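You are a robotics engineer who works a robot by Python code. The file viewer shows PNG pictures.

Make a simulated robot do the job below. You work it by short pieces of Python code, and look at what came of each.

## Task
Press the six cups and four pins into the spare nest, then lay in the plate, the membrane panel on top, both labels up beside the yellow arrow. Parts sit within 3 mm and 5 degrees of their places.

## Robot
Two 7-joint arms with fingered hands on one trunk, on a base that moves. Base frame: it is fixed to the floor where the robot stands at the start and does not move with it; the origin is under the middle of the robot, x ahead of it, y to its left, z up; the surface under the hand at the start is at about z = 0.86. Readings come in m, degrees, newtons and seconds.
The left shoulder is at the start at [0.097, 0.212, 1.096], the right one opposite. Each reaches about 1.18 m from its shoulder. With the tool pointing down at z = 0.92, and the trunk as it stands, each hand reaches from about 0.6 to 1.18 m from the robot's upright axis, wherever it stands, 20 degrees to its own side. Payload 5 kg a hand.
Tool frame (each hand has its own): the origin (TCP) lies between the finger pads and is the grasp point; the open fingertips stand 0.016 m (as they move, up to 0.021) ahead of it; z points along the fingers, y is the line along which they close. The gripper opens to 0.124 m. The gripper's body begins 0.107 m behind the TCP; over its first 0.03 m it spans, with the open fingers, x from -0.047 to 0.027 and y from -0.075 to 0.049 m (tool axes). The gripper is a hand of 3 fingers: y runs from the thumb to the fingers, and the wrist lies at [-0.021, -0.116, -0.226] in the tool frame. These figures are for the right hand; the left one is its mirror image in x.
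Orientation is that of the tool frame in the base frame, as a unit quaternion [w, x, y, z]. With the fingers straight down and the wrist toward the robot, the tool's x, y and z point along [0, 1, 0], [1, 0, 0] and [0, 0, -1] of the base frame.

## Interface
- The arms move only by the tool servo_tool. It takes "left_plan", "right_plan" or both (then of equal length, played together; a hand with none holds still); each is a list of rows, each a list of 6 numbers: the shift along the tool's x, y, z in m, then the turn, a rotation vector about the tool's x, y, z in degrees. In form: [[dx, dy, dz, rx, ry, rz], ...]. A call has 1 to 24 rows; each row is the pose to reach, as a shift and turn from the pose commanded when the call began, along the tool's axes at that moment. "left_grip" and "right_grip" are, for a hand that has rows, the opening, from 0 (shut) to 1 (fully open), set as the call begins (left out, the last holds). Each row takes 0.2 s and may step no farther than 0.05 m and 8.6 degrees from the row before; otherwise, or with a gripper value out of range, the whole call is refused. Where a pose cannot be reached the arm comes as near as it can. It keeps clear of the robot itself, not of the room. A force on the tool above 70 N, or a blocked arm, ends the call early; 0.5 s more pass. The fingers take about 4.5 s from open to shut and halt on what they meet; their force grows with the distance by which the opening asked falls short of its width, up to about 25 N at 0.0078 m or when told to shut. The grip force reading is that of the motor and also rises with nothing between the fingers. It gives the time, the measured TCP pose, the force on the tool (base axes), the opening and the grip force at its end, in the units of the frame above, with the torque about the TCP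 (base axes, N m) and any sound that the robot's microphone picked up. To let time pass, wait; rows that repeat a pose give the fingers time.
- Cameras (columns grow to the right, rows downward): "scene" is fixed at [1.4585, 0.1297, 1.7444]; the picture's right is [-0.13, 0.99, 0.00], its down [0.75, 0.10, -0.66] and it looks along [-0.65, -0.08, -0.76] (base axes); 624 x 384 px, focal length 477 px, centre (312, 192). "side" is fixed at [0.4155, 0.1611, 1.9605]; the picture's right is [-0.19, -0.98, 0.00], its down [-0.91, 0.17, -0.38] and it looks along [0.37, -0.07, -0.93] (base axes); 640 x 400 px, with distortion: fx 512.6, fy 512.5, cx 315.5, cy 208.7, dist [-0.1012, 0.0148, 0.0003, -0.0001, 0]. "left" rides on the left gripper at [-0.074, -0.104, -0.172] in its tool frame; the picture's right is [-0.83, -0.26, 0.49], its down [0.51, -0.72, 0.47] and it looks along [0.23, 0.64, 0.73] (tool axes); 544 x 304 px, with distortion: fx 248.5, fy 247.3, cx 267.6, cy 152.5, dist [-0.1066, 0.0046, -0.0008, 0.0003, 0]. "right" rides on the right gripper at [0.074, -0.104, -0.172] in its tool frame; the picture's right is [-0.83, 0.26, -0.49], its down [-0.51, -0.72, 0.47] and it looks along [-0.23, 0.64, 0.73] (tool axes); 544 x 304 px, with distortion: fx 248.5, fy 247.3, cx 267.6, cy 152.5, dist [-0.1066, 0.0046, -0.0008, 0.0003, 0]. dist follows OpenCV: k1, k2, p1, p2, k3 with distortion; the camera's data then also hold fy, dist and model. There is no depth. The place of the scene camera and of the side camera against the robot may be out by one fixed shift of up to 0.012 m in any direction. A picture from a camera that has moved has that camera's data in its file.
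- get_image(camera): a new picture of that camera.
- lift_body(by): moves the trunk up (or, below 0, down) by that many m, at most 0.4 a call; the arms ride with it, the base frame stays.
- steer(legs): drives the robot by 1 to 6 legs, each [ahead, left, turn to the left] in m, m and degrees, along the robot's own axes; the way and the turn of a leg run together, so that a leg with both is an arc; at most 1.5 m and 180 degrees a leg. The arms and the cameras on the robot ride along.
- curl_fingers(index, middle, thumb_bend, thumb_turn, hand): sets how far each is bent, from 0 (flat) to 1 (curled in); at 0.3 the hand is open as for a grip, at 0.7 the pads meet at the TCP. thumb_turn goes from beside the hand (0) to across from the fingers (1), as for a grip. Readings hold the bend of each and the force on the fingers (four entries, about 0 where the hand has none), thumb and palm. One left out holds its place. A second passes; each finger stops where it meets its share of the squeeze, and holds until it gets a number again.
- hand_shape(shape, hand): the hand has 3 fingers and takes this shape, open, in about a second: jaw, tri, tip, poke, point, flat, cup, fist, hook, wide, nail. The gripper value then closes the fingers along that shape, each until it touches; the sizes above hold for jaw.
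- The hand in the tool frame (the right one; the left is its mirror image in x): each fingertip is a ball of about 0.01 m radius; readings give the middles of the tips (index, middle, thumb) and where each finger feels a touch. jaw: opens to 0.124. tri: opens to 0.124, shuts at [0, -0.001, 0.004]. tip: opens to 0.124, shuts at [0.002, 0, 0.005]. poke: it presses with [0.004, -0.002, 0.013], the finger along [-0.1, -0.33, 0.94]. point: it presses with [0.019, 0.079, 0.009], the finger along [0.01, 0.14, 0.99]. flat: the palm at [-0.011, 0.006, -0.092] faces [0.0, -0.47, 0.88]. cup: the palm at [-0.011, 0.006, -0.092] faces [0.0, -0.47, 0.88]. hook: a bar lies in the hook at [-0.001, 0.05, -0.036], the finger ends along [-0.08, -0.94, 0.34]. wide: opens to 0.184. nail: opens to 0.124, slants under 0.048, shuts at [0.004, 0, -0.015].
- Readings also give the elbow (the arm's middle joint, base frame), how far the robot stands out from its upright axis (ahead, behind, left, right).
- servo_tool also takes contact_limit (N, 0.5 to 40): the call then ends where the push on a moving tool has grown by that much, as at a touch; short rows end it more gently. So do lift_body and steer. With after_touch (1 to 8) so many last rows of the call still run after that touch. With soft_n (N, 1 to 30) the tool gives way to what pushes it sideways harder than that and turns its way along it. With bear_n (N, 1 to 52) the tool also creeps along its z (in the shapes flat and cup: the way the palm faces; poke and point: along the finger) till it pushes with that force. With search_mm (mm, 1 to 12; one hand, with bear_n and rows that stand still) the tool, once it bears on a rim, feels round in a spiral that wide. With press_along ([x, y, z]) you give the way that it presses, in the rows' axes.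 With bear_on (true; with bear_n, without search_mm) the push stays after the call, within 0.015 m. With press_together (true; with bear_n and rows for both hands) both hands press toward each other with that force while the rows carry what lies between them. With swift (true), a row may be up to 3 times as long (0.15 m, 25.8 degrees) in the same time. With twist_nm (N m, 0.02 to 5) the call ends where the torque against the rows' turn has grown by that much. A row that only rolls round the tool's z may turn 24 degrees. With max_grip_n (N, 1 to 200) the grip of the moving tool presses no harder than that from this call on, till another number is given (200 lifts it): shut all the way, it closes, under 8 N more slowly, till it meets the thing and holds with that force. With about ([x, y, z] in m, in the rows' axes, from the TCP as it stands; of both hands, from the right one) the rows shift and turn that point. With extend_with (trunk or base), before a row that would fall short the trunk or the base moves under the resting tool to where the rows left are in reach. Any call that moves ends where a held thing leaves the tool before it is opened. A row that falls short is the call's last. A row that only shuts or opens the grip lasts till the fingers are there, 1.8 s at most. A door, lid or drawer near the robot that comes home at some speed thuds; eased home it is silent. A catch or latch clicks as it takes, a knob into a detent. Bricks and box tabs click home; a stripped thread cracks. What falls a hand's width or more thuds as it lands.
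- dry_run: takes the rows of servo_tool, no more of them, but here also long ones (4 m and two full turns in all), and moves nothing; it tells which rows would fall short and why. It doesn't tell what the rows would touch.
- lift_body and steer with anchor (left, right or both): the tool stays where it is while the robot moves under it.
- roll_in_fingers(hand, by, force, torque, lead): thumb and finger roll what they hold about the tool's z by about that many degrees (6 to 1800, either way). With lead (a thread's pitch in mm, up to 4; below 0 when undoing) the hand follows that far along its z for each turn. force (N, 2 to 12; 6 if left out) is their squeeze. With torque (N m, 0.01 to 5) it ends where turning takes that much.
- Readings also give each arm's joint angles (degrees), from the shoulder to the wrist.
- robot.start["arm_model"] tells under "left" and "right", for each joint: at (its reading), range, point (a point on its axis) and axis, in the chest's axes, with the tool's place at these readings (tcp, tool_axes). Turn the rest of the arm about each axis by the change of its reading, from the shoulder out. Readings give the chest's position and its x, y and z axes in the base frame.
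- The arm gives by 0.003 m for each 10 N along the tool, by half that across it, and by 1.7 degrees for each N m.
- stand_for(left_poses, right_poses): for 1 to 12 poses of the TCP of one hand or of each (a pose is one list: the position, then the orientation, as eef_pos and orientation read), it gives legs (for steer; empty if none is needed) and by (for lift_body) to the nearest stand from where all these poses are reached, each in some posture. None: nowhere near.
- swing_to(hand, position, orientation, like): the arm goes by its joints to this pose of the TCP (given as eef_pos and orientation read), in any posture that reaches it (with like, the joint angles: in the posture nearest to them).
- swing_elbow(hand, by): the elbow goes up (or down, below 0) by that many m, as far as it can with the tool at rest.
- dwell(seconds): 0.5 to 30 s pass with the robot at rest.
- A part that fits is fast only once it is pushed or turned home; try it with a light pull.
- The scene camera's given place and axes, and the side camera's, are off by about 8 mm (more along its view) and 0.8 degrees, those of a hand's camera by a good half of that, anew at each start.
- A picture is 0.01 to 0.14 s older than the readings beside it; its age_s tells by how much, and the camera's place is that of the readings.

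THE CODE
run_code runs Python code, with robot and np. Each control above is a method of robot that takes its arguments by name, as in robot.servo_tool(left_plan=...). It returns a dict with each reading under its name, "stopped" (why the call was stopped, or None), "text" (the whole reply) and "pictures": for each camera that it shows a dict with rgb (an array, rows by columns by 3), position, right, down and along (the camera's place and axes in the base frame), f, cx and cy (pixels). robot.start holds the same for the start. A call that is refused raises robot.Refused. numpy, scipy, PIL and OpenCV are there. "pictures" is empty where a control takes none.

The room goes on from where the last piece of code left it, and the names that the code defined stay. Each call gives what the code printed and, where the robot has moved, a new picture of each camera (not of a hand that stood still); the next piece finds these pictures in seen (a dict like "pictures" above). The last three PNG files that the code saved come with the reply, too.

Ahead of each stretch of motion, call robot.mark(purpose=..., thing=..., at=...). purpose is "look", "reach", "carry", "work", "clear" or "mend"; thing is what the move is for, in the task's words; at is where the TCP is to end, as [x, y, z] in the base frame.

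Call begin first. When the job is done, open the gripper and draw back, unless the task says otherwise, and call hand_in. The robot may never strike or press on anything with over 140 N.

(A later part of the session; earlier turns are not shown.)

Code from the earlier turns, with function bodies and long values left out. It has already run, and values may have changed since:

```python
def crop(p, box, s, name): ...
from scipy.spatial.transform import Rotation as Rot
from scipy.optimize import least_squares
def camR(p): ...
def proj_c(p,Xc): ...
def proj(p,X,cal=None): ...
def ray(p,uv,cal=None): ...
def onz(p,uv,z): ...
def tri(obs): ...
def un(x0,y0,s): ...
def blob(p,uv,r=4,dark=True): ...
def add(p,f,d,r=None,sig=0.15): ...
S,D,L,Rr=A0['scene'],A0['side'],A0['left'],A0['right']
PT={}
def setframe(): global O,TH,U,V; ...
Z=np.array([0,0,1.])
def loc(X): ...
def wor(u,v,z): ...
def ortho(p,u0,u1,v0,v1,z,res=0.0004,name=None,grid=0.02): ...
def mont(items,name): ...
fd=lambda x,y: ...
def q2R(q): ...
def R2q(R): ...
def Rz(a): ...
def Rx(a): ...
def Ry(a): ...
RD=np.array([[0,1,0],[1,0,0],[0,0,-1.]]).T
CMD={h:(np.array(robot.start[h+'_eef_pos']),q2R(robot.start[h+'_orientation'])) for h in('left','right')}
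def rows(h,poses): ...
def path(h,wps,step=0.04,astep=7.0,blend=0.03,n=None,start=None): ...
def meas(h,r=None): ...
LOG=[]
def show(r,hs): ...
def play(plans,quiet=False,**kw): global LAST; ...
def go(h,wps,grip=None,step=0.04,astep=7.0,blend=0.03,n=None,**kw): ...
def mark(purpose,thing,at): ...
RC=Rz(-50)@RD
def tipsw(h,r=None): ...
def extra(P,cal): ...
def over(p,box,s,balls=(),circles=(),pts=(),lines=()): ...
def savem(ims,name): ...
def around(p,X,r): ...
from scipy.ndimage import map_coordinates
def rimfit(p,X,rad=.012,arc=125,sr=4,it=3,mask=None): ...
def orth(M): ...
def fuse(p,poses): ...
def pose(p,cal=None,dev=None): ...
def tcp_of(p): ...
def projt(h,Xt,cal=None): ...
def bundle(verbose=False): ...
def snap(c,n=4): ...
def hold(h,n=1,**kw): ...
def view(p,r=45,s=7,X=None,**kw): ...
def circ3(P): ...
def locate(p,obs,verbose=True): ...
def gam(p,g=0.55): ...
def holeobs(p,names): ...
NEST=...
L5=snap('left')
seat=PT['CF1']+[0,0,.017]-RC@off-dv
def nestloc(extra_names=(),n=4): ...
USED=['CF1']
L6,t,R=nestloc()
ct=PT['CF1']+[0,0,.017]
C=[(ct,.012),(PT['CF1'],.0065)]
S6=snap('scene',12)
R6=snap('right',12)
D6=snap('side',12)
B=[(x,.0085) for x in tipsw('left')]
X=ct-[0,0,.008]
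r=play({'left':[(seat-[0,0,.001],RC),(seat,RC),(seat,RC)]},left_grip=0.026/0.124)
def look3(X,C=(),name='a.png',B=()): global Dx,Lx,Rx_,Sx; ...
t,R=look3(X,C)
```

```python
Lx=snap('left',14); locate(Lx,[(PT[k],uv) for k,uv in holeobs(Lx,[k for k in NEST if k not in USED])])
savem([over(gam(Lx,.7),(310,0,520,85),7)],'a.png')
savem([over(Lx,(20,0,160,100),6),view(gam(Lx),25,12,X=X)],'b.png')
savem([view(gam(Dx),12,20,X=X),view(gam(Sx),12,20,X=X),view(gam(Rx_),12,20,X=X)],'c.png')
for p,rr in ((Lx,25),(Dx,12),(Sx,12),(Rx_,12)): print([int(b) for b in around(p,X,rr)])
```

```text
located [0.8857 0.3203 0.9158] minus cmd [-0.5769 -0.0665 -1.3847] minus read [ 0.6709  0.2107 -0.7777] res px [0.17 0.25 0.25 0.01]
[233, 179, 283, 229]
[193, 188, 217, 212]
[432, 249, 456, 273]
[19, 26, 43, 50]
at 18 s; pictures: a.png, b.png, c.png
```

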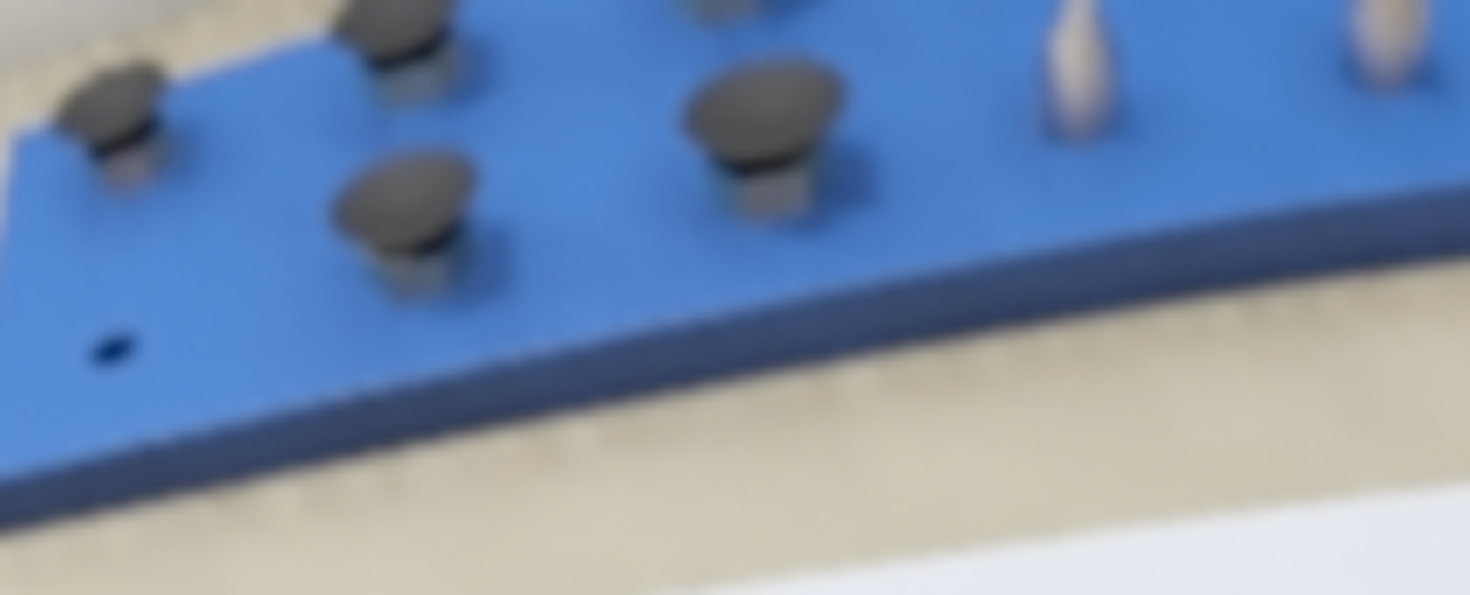

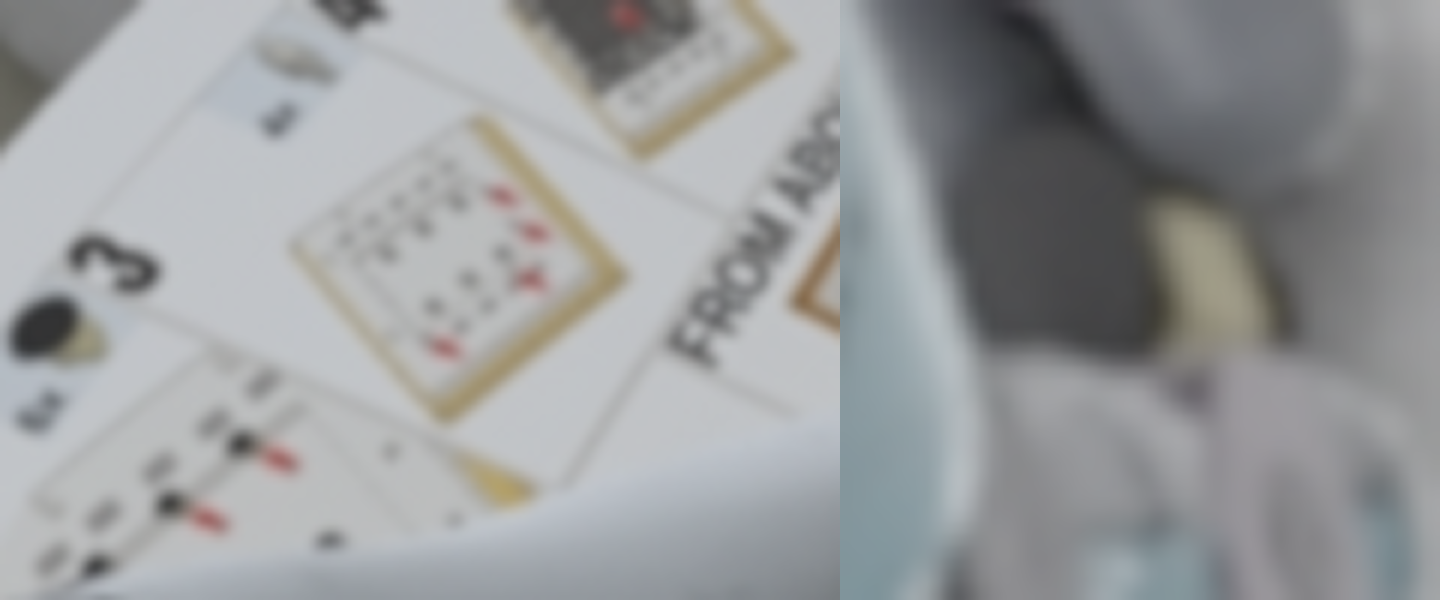

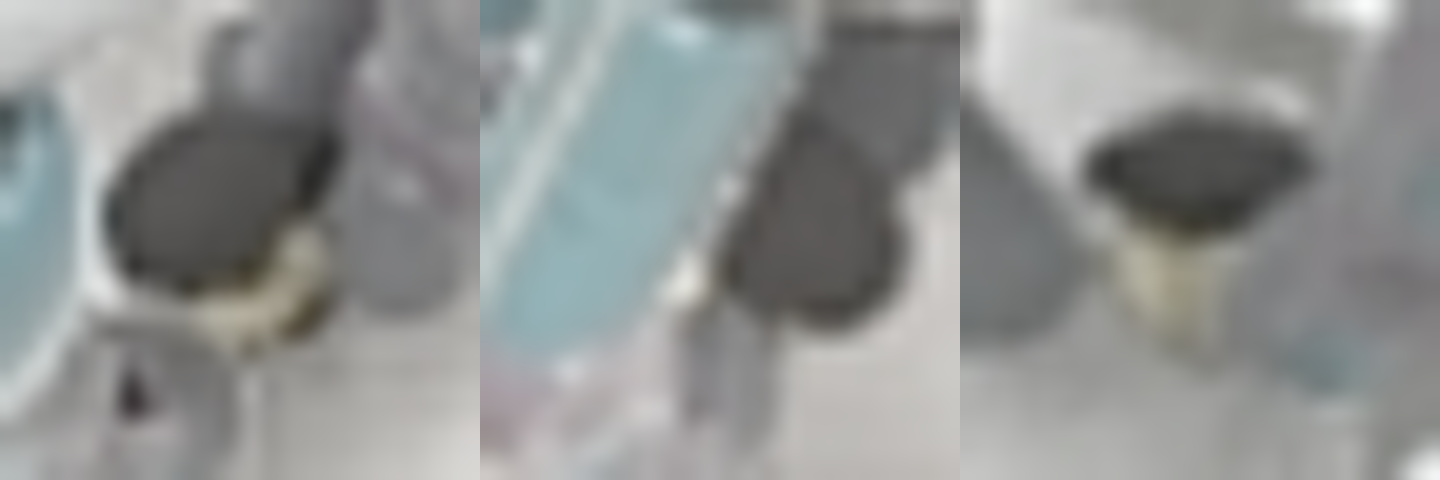

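```python
def ring(c,n,r,m=180):
    e1=np.cross(n,[0,1,0]);e1/=np.linalg.norm(e1);e2=np.cross(n,e1);a=np.linspace(0,2*np.pi,m)[:,None]; return c+r*(np.cos(a)*e1+np.sin(a)*e2)
def fitring(obs,c0,r=.012,n0=(0,0)):
    def res(x):
        n=np.r_[x[3:5]*100,1];n/=np.linalg.norm(n); out=[]
        for p,uvs in obs:
            q=proj(p,ring(x[:3],n,r,90)); a=q[:-1]; t=q[1:]-a; nn=np.c_[t[:,1],-t[:,0]]/np.linalg.norm(t,axis=1)[:,None]; nn*=np.sign(((a-q.mean(0))*nn).sum(1))[:,None]
            out+=[((uv-a)*nn).sum(1).max() for uv in uvs]
        return np.array(out)
    s=least_squares(res,np.r_[c0,np.array(n0)/100],x_scale=.001,loss='soft_l1',f_scale=.4); n=np.r_[s.x[3:5]*100,1]; return s.x[:3],n/np.linalg.norm(n),s.fun
obs=[(Dx,[un(193,188,20)(*q) for q in [(103,215),(118,165),(160,127),(215,108),(125,270),(330,150)]]),
(Sx,[un(432,249,20)(q[0]-480,q[1]) for q in [(908,245),(893,295),(850,330),(800,325),(895,190),(810,115),(735,285)]]),
(Rx_,[un(19,26,20)(q[0]-960,q[1]) for q in [(1085,165),(1120,128),(1200,108),(1280,125),(1313,160)]]),
(Lx,[un(233,179,12)(q[0]-840,q[1]) for q in [(1060,125),(985,160),(1120,160)]])]
for k in('position','right','down','along','dev'): Rx_[k]=Rr[k]
c,n,e=fitring(obs,ct,n0=(.3,.3)); print((c-PT['CF1'])*1000,n,np.degrees(np.arccos(n[2])),np.round(e,2))
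print('tool',RC.T@(c-PT['CF1'])*1000,RC.T@n,'nut bottom',(c-.016*n-PT['CF1'])*1000,(c-.022*n-PT['CF1'])*1000)
def cuppts(c,n): return [ring(c,n,.012,30),ring(c-.009*n,n,.008,20),ring(c-.016*n,n,.008,20),ring(c-.024*n,n,.003,10)]
savem([view(gam(p),rr,s,X=X,pts=cuppts(c,n),circles=C[1:]) for p,rr,s in ((Lx,25,8),(Dx,12,15),(Sx,12,15),(Rx_,12,15))],'c.png')
```

```text
[ 2.4434  3.0145 19.9914] [0.2418 0.1277 0.9619] 15.872354165577024 [ 0.04  0.32  0.31  0.23 -0.1   1.09 -0.07 -0.08 -0.12 -0.72 -0.09  0.02 -1.21 -0.35 -0.77 -0.17 -0.05  0.44 -0.22 -0.15 -0.1 ]
tool [  3.8094  -0.7387 -19.9914] [ 0.2674  0.0576 -0.9619] nut bottom [-1.4261  0.971   4.6015] [-2.8772  0.2047 -1.1698]
at 18 s; pictures: c.png
```

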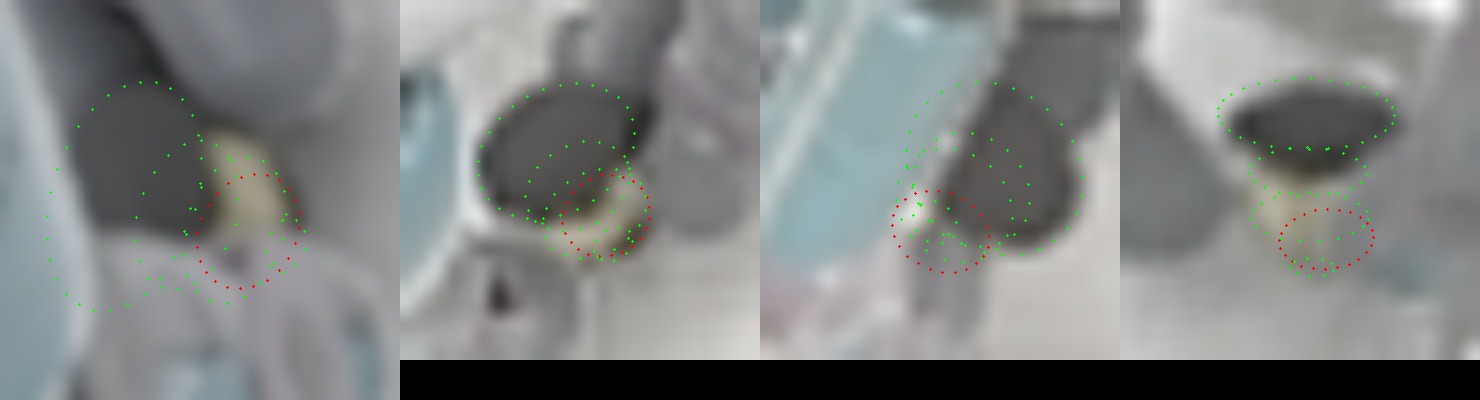

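```python
p0=CMD['left'][0].copy(); sh=RC@np.array([.0015,0,0])
mark('mend','first cup',p0+[0,0,.03])
r=play({'left':[(p0+[0,0,.002],RC),(p0+sh*.3+[0,0,.005],RC),(p0+sh+[0,0,.011],RC),(p0+sh*2+[0,0,.02],RC),(p0+sh*3+[0,0,.028],RC),(p0+sh*3+[0,0,.032],RC)]},left_grip=0.034/0.124)
t,R=look3(X,C)
savem([view(gam(Lx),28,14,X=X,pts=cuppts(c,n),circles=C[1:]),view(gam(Lx),28,12,X=X)],'b.png')
savem([view(gam(Dx),12,20,X=X),view(gam(Sx),12,20,X=X),view(gam(Rx_),12,20,X=X)],'c.png')
```

```text
t=19.6 left pos[0.8894 0.3236 0.9475] err[-0.295   0.3302 -1.707 ] rot[-0.04  0.11  0.24] F[0.2, -0.8, -0.6] T[-0.02, 0.02, 0.02] w=0.0357 gf=0.0 ff=[0.1, 0.1, 0.0, 0.1, 0.1, 0.0] stop=None
    {"left joints allow a turn about the tool's z of": [70.0, -200.0]}
located [0.8898 0.3232 0.9477] minus cmd [ 0.106  -0.0542 -1.5441] minus read [ 0.4011 -0.3844  0.1629] res px [0.18 0.31 0.16]
  features ['CN1', 'PRf', 'PRn']
at 20 s; pictures: scene, left, side, a.png, b.png, c.png
```

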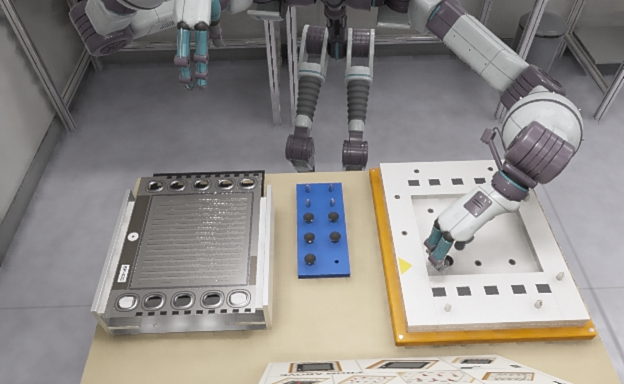

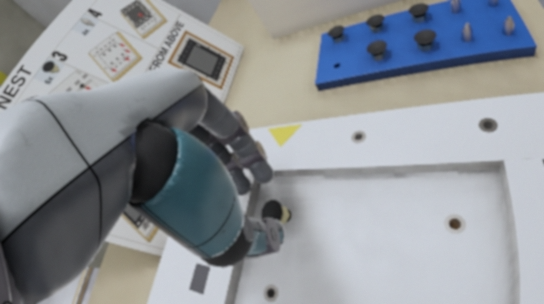

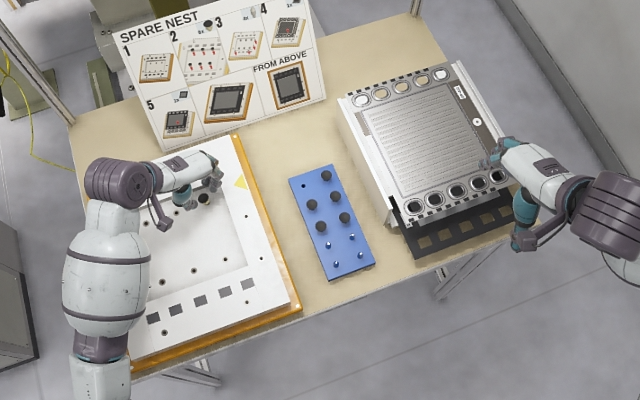

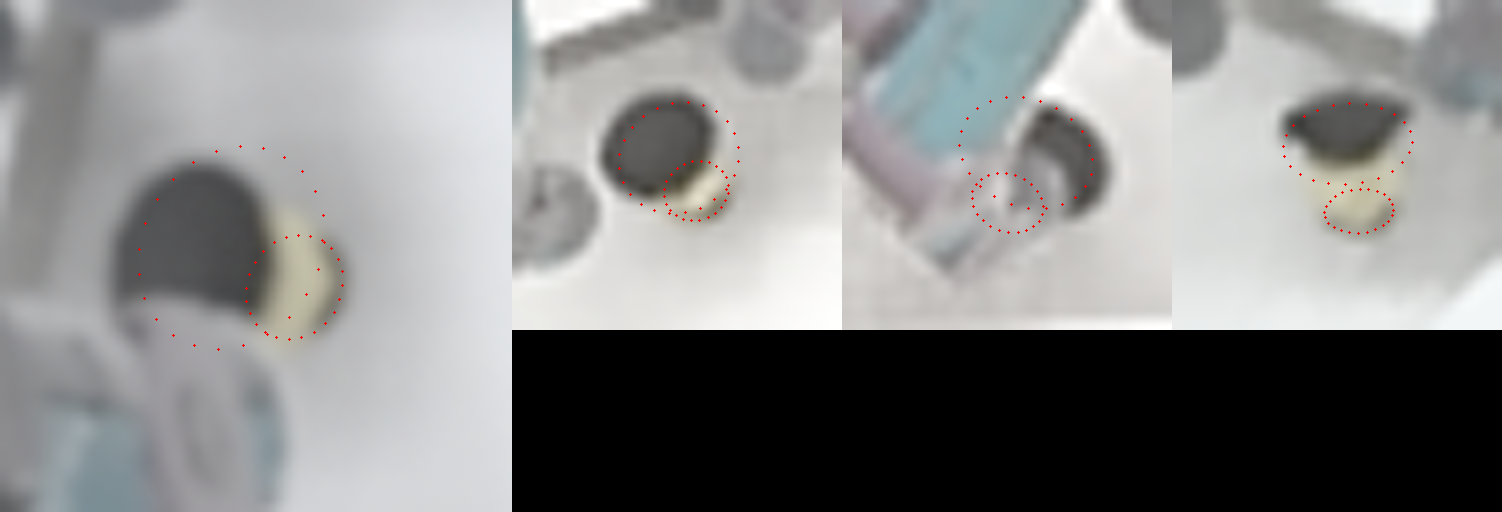

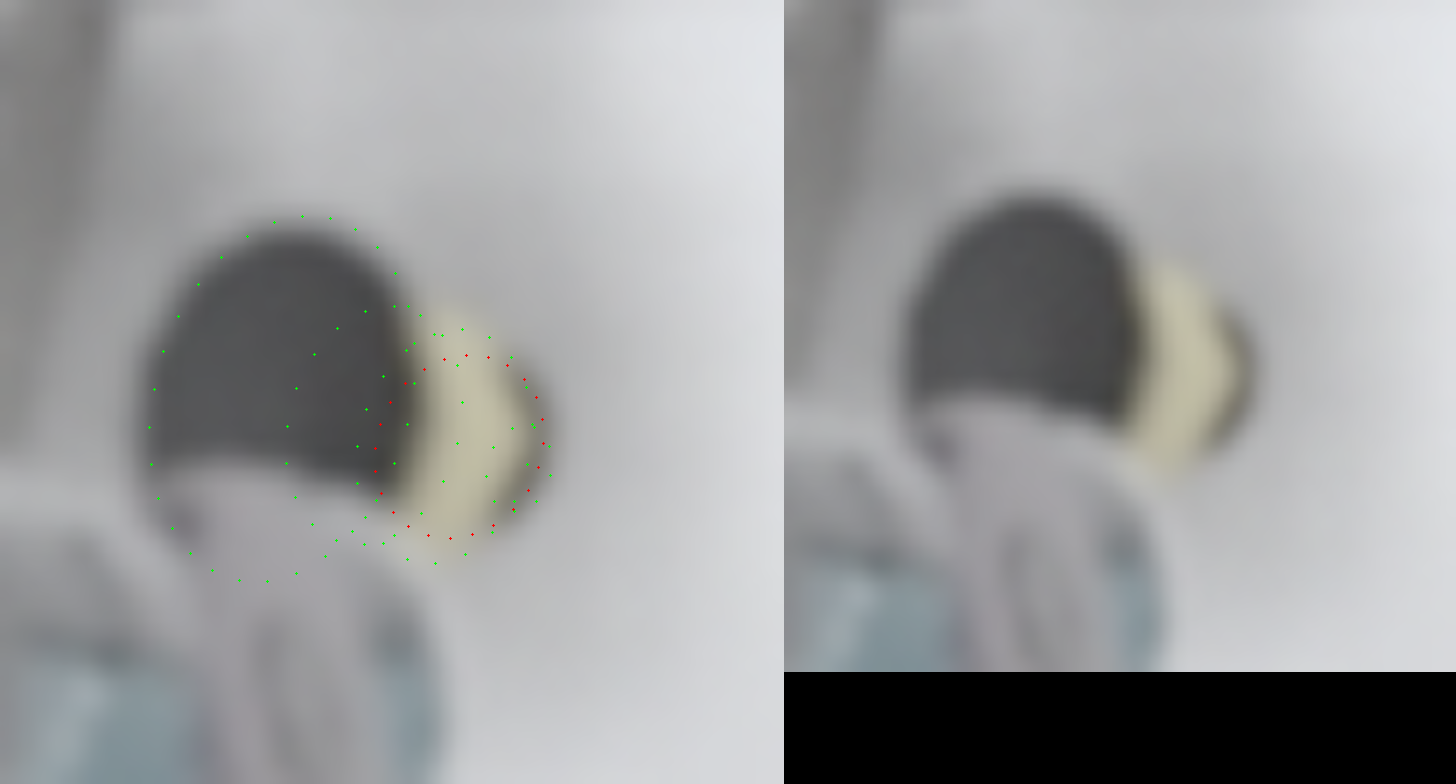

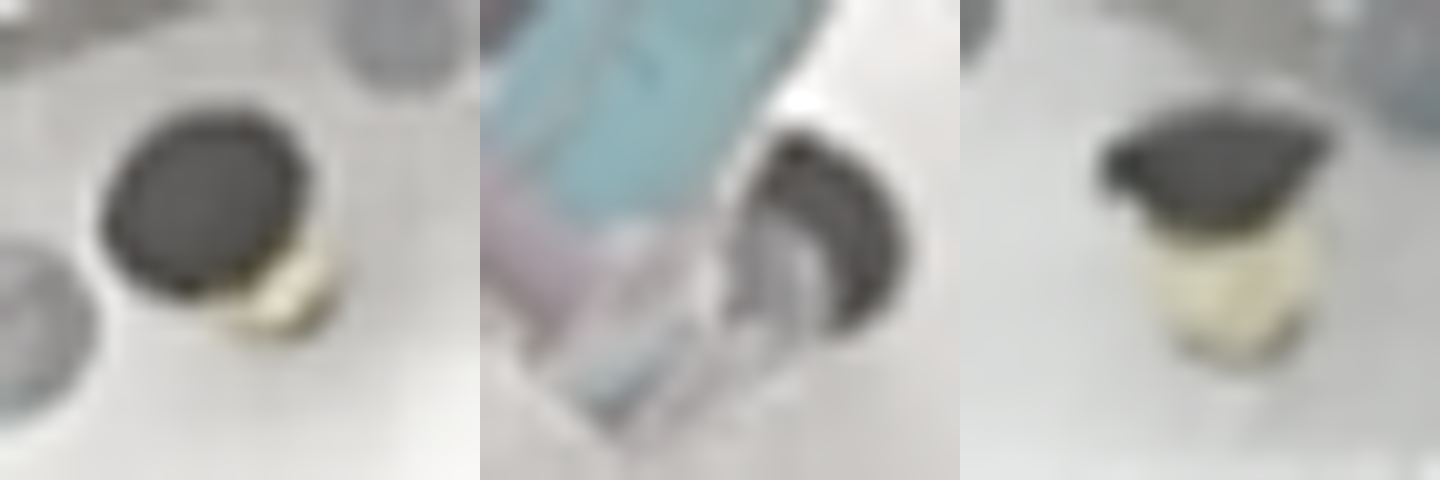

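```python
for k in('position','right','down','along','dev'): Rx_[k]=Rr[k]
def edgepts(p,c,n,angs=None,arc=110,r=.012,sr=2.5,minbg=120):
    g=p['f32'].mean(2); q=proj(p,ring(c,n,r,49))[:-1]; cc=proj(p,c)[0]; dn=proj(p,c-.01*n)[0]-cc; dn/=np.linalg.norm(dn)
    t=np.roll(q,-1,0)-np.roll(q,1,0); nn=np.c_[t[:,1],-t[:,0]]; nn/=np.linalg.norm(nn,axis=1)[:,None]; nn*=np.sign(((q-cc)*nn).sum(1))[:,None]
    out=[]; s=np.arange(-sr,sr+.01,.1)
    for a,b in zip(q,nn):
        if b@-dn<np.cos(np.radians(arc)): continue
        P=a+s[:,None]*b; v=map_coordinates(g,[P[:,1],P[:,0]],order=1)
        if v[-1]<minbg or v[0]>60: continue
        v=v**1.5; i=np.argmax(v>(v[0]+v[-1])/2); out.append(P[i])
    return out
obs=[(p,edgepts(p,c,n,sr=4 if p is Lx else 2.5,minbg=90 if p is Lx else 120)) for p in (Lx,Dx,Sx)]
print([len(o[1]) for o in obs])
c2,n2,e=fitring(obs,c,n0=n[:2]); print((c2-PT['CF1'])*1000,n2,np.degrees(np.arccos(n2[2])),np.round(e,1))
RN=Rz(-75)@RD@Rx(-2)
OFFN=np.array([.0036,.002,-.0025])
nn=n+n2; nn/=np.linalg.norm(nn); cc=(c+c2)/2
Rt=Rot.align_vectors([nn],[Z])[0].as_matrix()@RN
g=cc-Rt@OFFN
print(robot.dry_run(left_plan=rows('left',[(g+nn*.025,Rt),(g,Rt),(g,RN)]+[(PT[k]+[0,0,.02],RN) for k in ['KR1','KR3','CF3','CN3','CN1']]))['text'])
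```

```text
[19, 25, 19]
[ 2.943   3.251  19.5727] [0.1145 0.1155 0.9867] 9.359837062982406 [-0.  -0.   0.1  0.1  0.1 -0.   0.  -0.1 -0.1  0.1  0.1  0.1 -0.1 -0.   0.1 -0.1 -0.2 -0.   0.1  0.1 -0.   0.   0.1  0.  -0.1 -0.1 -0.   0.  -0.1 -0.1 -0.
  0.   0.   0.   0.1 -0.   0.  -0.1 -0.   0.1  0.1  0.2  0.2  0.1 -0.3  0.   0.   0.  -0.1 -0.1  0.   0.  -0.1 -0.  -0.  -0.   0.1  0.   0.  -0.  -0.1  0.
  0.1]
every row is in reach
left fingertips at the last pose, as now bent (base frame): [[0.75, 0.271, 0.914], [0.775, 0.276, 0.914], [0.745, 0.325, 0.914]]
at 20 s; pictures: scene, side
```

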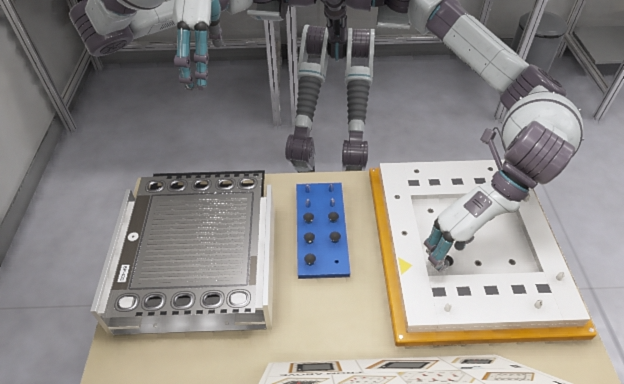

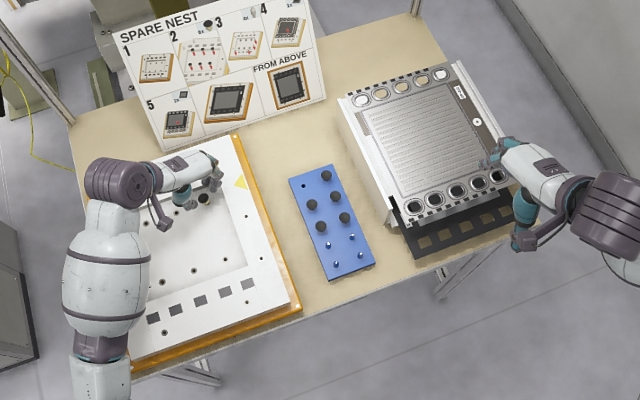

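```python
dv=tcp_of(Lx)[0]-CMD['left'][0]; print(dv)
OFFP=np.array([.004,.0025,.013])
g=c2-RC@OFFP-dv
mark('work','first cup',PT['CF1']+[0,0,.016]-RC@OFFP)
p0=CMD['left'][0].copy()
r=play({'left':[(p0+(g+[0,0,.006]-p0)*s,RC) for s in (.1,.25,.45,.65,.8,.92,1)]},left_grip=0.0,max_grip_n=15)
print(r['left_fingertips'])
r=play({'left':[(g+[0,0,z],RC) for z in (.004,.002,.001,0,-.001,-.002,-.003)]},contact_limit=3)
print(r['left_fingertips'])
t,R=look3(X,C); print(R.T@(PT['CF1']-t))
```

```text
[ 0.0001 -0.0001 -0.0015]
t=21.5 left pos[0.889  0.3252 0.9375] err[ 0.257  -0.0901 -1.9696] rot[0.07 0.15 0.13] F[-0.7, -0.1, -1.1] T[0.03, -0.03, 0.01] w=0.0 gf=1.7 ff=[0.0, 0.0, 0.1, 0.0, 0.0, 0.1] stop=None
    {"left joints allow a turn about the tool's z of": [70.0, -210.0]}
[[-0.0081, 0.0076, 0.005], [0.0159, 0.0059, 0.0046], [-0.0003, -0.0109, 0.003]]
t=23.7 left pos[0.8868 0.3251 0.93  ] err[-1.943  -0.1901 -0.4696] rot[-0.08  0.22  0.13] F[-0.3, -0.4, 1.0] T[-0.05, 0.02, 0.0] w=0.0 gf=3.0 ff=[0.1, 0.1, 0.1, 0.1, 0.0, 0.0] stop=stopped in row 7 (left hand): the force on the tool changed by as much as was asked; the commanded pose now lies on the row's line, as far along as the tool got
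    {"left joints allow a turn about the tool's z of": [70.0, -210.0], 'heard': 'snap', 'stopped in row 7 (left hand)': "the force on the tool changed by as much as was asked; the commanded pose now lies on the row's line, as far along as the tool got"}
[[-0.0089, 0.0056, 0.0055], [0.0159, 0.0043, 0.0033], [-0.0001, -0.009, 0.0035]]
located [0.8879 0.3245 0.9303] minus cmd [ 1.11   -0.5507  0.33  ] minus read [ 1.11   -0.5507  0.33  ] res px [0.17 0.25 0.2  0.05]
  features ['CN1', 'PRf', 'PRn', 'SF3']
[0.0009 0.0032 0.031 ]
at 24 s; pictures: scene, left, side, a.png
```

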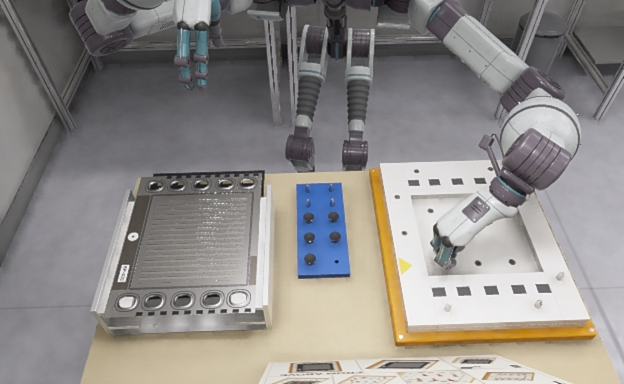

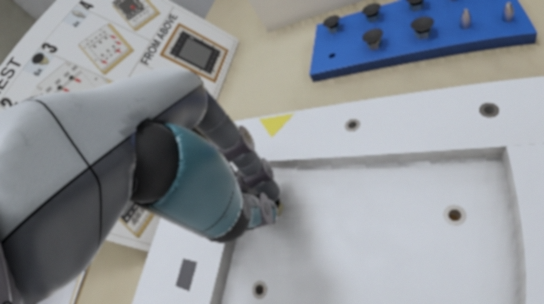

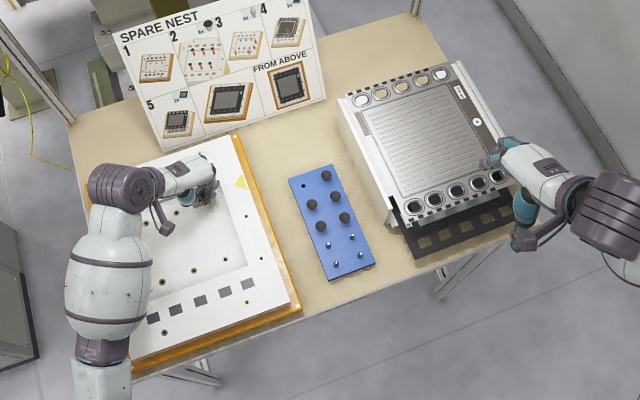

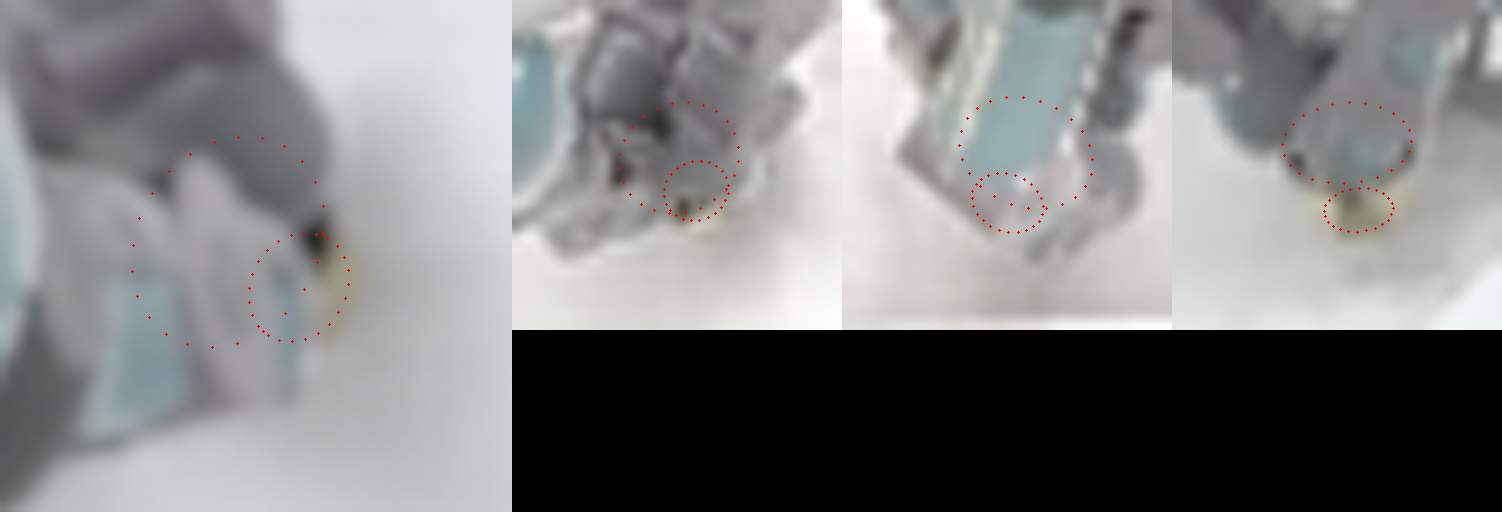

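```python
CMD['left']=(t,RC)
OFFP=np.array([.004,.0005,.013])
g=PT['CF1']+[0,0,.016]-RC@OFFP
r=play({'left':[(g+[0,0,z],RC) for z in (.001,-.001,-.003,-.004)]})
print(r['left_fingertips'])
t,R=look3(X,C); print(R.T@(PT['CF1']-t))
```

```text
t=25.0 left pos[0.8876 0.3208 0.9297] err[0.4084 0.3472 5.3472] rot[-0.25  0.03  0.35] F[2.1, 1.5, 9.9] T[-0.09, -0.05, 0.02] w=0.0 gf=2.6 ff=[12.6, 0.4, 0.0, 0.0, 0.0, 0.0] stop=None
    {'left_touch': [[-0.0055, 0.0048, 0.0129], [0.0097, -0.0003, 0.0127], None], "left joints allow a turn about the tool's z of": [80.0, -210.0]}
[[-0.0085, 0.0041, 0.0055], [0.0159, 0.0043, 0.0033], [0.0015, -0.0094, 0.0024]]
located [0.8879 0.3201 0.9294] minus cmd [ 0.6795 -0.3458  5.0162] minus read [ 0.271 -0.693 -0.331] res px [0.11 0.16 0.27]
  features ['CN1', 'PRf', 'PRn']
[ 0.0038 -0.0003  0.03  ]
at 25 s; pictures: scene, left, side, a.png
```

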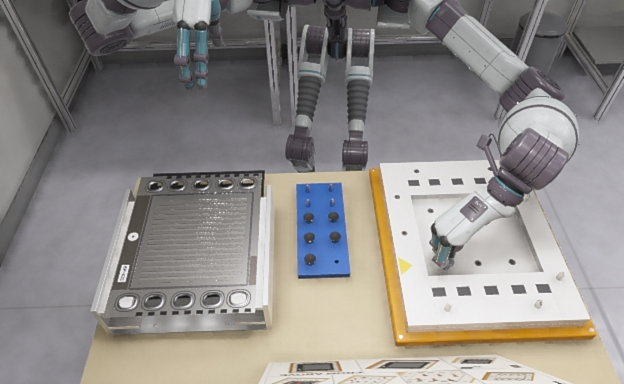

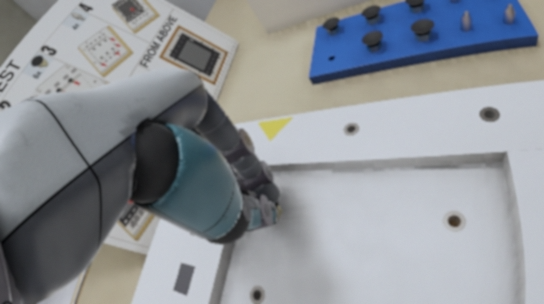

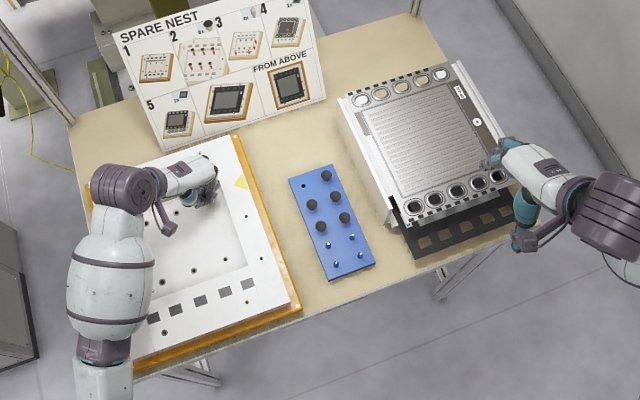

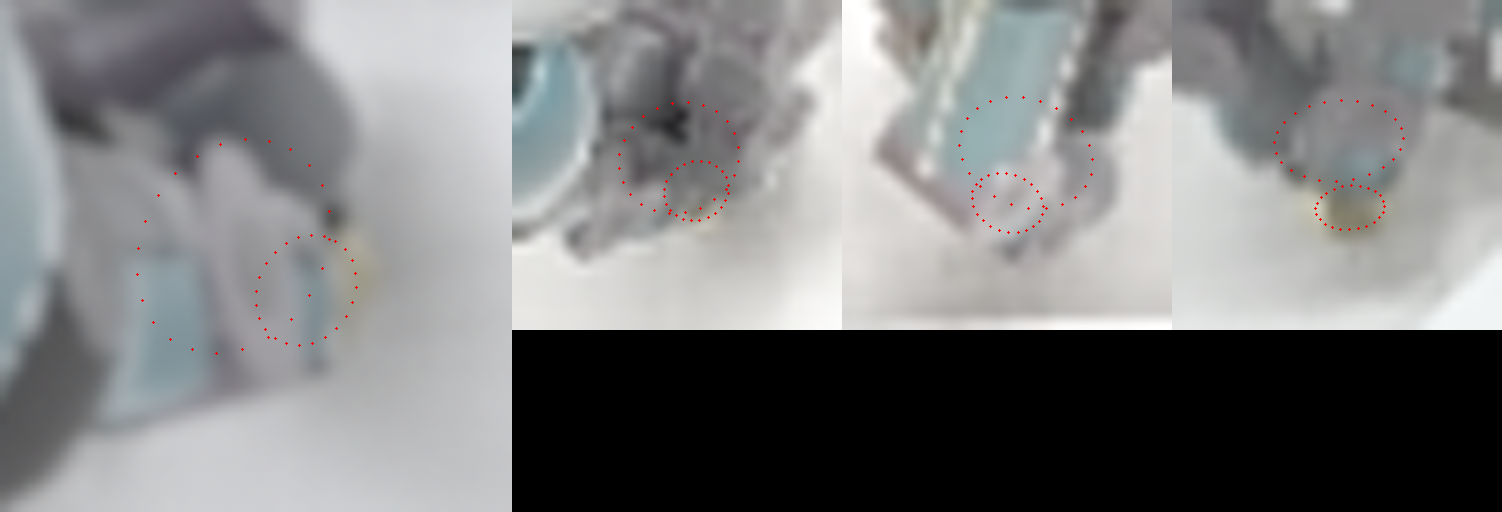

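```python
OFFC=np.array([.0038,.0015,.002])
gp=PT['CF1']+[0,0,.017]-RC@OFFC
mark('work','first cup',gp)
r=play({'left':[(g+[0,0,z],RC) for z in (.002,.004,.005,.004)]+[(gp+[0,0,z],RC) for z in (.012,.009,.005,.002,0)]},left_grip=0.026/0.124)
r=hold('left',1,left_grip=0.0,max_grip_n=9)
print(r['left_fingertips'])
r=play({'left':[(gp+[0,0,z],RC) for z in (.0007,.0014)]})
print(r['left_fingertips'])
```

```text
t=27.3 left pos[0.8878 0.3229 0.9189] err[1.098  1.5526 0.5472] rot[-0.08  0.22  0.24] F[-0.2, -0.4, 0.2] T[-0.02, -0.01, 0.01] w=0.0275 gf=0.0 ff=[0.0, 0.6, 0.0, 0.0, 0.1, 0.0] stop=None
    {'left_touch': [None, [0.0195, 0.0426, 0.003], None], "left joints allow a turn about the tool's z of": [80.0, -210.0]}
t=28.6 left pos[0.8874 0.3226 0.9175] err[ 0.698   1.2526 -0.8528] rot[-0.01  0.36  0.35] F[1.1, 0.0, 1.0] T[0.01, 0.02, 0.01] w=0.0155 gf=7.5 ff=[4.1, 2.5, 0.0, 0.0, 5.6, 0.0] stop=None
    {'left_mean force': [0.15, -0.72, 0.37], 'left_touch': [[-0.0051, 0.0115, 0.0042], [0.01, 0.0124, 0.0036], [0.0013, -0.0114, 0.004]], 'right_mean force': [0.05, -0.04, 0.27], "left joints allow a turn about the tool's z of": [80.0, -210.0]}
[[-0.009, 0.0181, 0.0052], [0.0144, 0.0177, 0.0055], [-0.0002, -0.0188, 0.0042]]
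t=29.5 left pos[0.8874 0.3224 0.9178] err[ 0.698   1.0526 -1.9528] rot[-0.01  0.36  0.35] F[0.3, -0.1, -2.6] T[0.0, 0.02, 0.04] w=0.0163 gf=9.2 ff=[5.0, 2.4, 0.0, 0.0, 6.2, 0.0] stop=None
    {'left_touch': [[-0.0047, 0.0108, 0.0036], [0.0097, 0.0115, 0.0042], [0.001, -0.0107, 0.0039]], "left joints allow a turn about the tool's z of": [80.0, -210.0]}
[[-0.009, 0.0181, 0.0052], [0.0144, 0.0177, 0.0055], [-0.0002, -0.0188, 0.0042]]
at 29 s; pictures: scene, left, side
```

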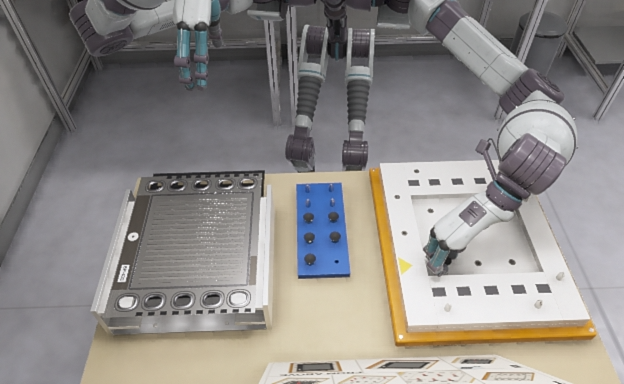

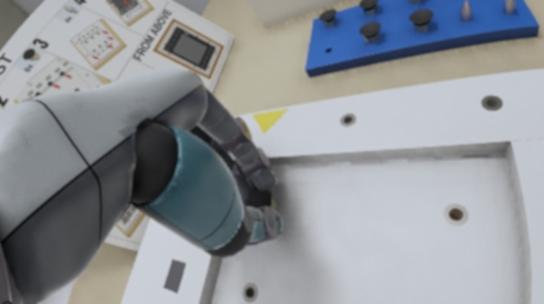

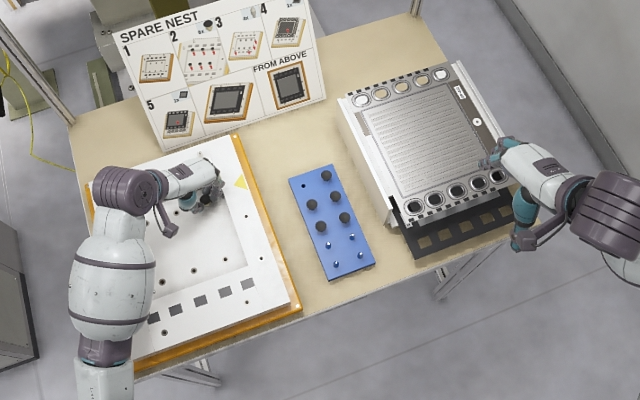

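```python
L7,t,R=nestloc(n=6)
print('vision',R.T@(PT['CF1']-t),'touch',circ3(LOG[-1]['left_touch']),circ3(LOG[-2]['left_touch']))
print(np.degrees(Rot.from_matrix(R@RC.T).as_rotvec()))
ct=PT['CF1']+[0,0,.017]
savem([view(gam(L7),30,11,X=ct,circles=[(ct,.012)],balls=[(t+R@x,.0085) for x in L7['tips']])],'a.png')
for p in (L5,L7): print([(k,rimfit(p,PT[k])[0]-proj(p,PT[k])[0]) for k in ['KL2','KL3','KR1']])
```

```text
located [0.8877 0.3215 0.9181] minus cmd [ 1.0168  0.1922 -1.6389] minus read [ 0.3188 -0.8604  0.3139] res px [0.16 0.27 0.23 0.05]
  features ['CN1', 'PRf', 'PRn', 'SF3']
vision [0.003  0.001  0.0187] touch (array([0.003 , 0.0013, 0.0039]), np.float64(0.012193171797157142), array([ 0.0418, -0.0029, -0.9991])) (array([0.0031, 0.0014, 0.0039]), np.float64(0.01296514013891853), array([-0.0396, -0.0023, -0.9992]))
[-0.0552  0.2624  0.2016]
[('KL2', array([-0.1375,  0.0453])), ('KL3', array([-0.2149,  0.0732])), ('KR1', array([-0.1945,  0.0145]))]
[('KL2', array([-0.1175, -0.0138])), ('KL3', array([-0.2567,  0.1453])), ('KR1', array([-0.2193, -0.0939]))]
at 29 s; pictures: a.png
```

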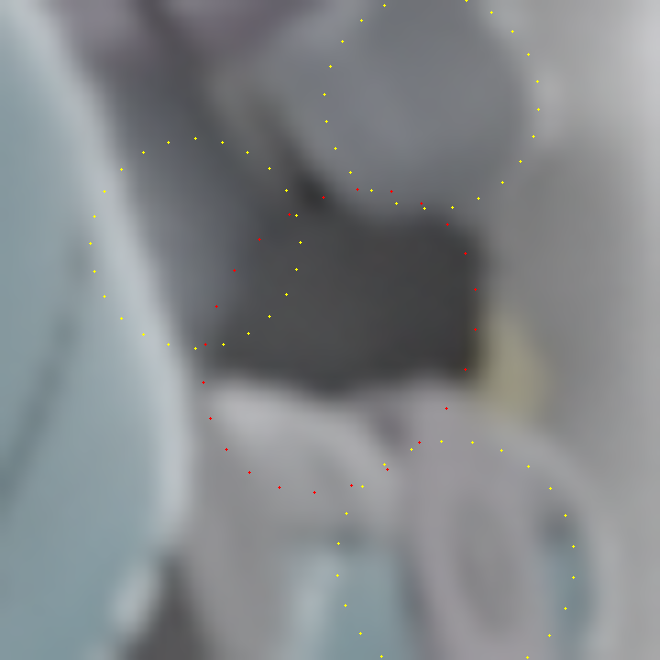

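```python
OFFC=np.array([.0032,.0013,.0030]); GO=0.027/0.124
TRAY=['KR1','KL2','KR2','KL3','KR3']
def trayloc(skip,n=4):
    p=snap('left',n); ob=[]
    for k in TRAY:
        c=proj(p,PT[k])[0]
        if k!=skip and 300<c[0]<520 and 20<c[1]<280: ob.append((PT[k],rimfit(p,PT[k])[0]))
    if skip in TRAY: ob.append((PT[skip],rimfit(p,PT[skip],arc=100)[0]))
    t,R=locate(p,ob); return p,t,R
CMD['left']=(CMD['left'][0]+[.0009,.0004,-.0006],Rot.from_rotvec(np.radians([-.05,.2,.17])).as_matrix()@RC)
def to_tray(k,name,prev,hover=.018,off=None,grip=None,R=None):
    R=RC if R is None else R
    g=PT[k]-R@(OFFC if off is None else off); p0,R0=CMD['left']; grip=grip or GO
    mark('clear',prev,p0+[0,0,.01])
    play({'left':[(p0+[0,0,z],R0) for z in (-.001,-.001,0.0005,.004,.012)]},left_grip=grip)
    mark('reach',name,g)
    r=go('left',[(np.r_[p0[:2]+.1*(g-p0)[:2],.965],R0),(np.r_[g[:2]+.12*(p0-g)[:2],.958],R),(g+[0,0,hover],R)],step=0.035,blend=0.04)
    print(r['left_elbow']); return g
g=to_tray('KR1','second cup','first cup')
L8,t,R=trayloc('KR1'); print(R.T@(PT['KR1']-t),np.degrees(Rot.from_matrix(R@RC.T).as_rotvec()))
savem([over(gam(L8),(220,120,480,304),5,circles=[(PT[k],.012) for k in TRAY])],'a.png')
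```

```text
t=31.7 left pos[0.8872 0.3233 0.9318] err[-0.402   1.5526  0.6472] rot[0.08 0.05 0.18] F[-0.5, 0.1, 0.3] T[-0.02, 0.0, 0.03] w=0.0264 gf=0.1 ff=[0.0, 0.0, 0.0, 0.1, 0.0, 0.0] stop=None
    {"left joints allow a turn about the tool's z of": [70.0, -210.0]}
t=34.4 left pos[0.9036 0.0489 0.9142] err[-0.7132  1.0458  1.4767] rot[ 0.15 -0.07 -0.23] F[0.6, 0.0, 0.2] T[0.02, 0.01, 0.0] w=0.0264 gf=0.1 ff=[0.0, 0.1, 0.0, 0.0, 0.1, 0.0] stop=None
    {"left joints allow a turn about the tool's z of": [90.0, -180.0]}
[0.5204, 0.4039, 0.9773]
located [0.9045 0.0485 0.9133] minus cmd [0.1978 0.6806 0.5719] minus read [ 0.911  -0.3652 -0.9047] res px [0.21 0.12 0.21]
[0.0026 0.0017 0.0216] [ 0.122  -0.068  -0.0483]
at 34 s; pictures: scene, left, side, a.png
```

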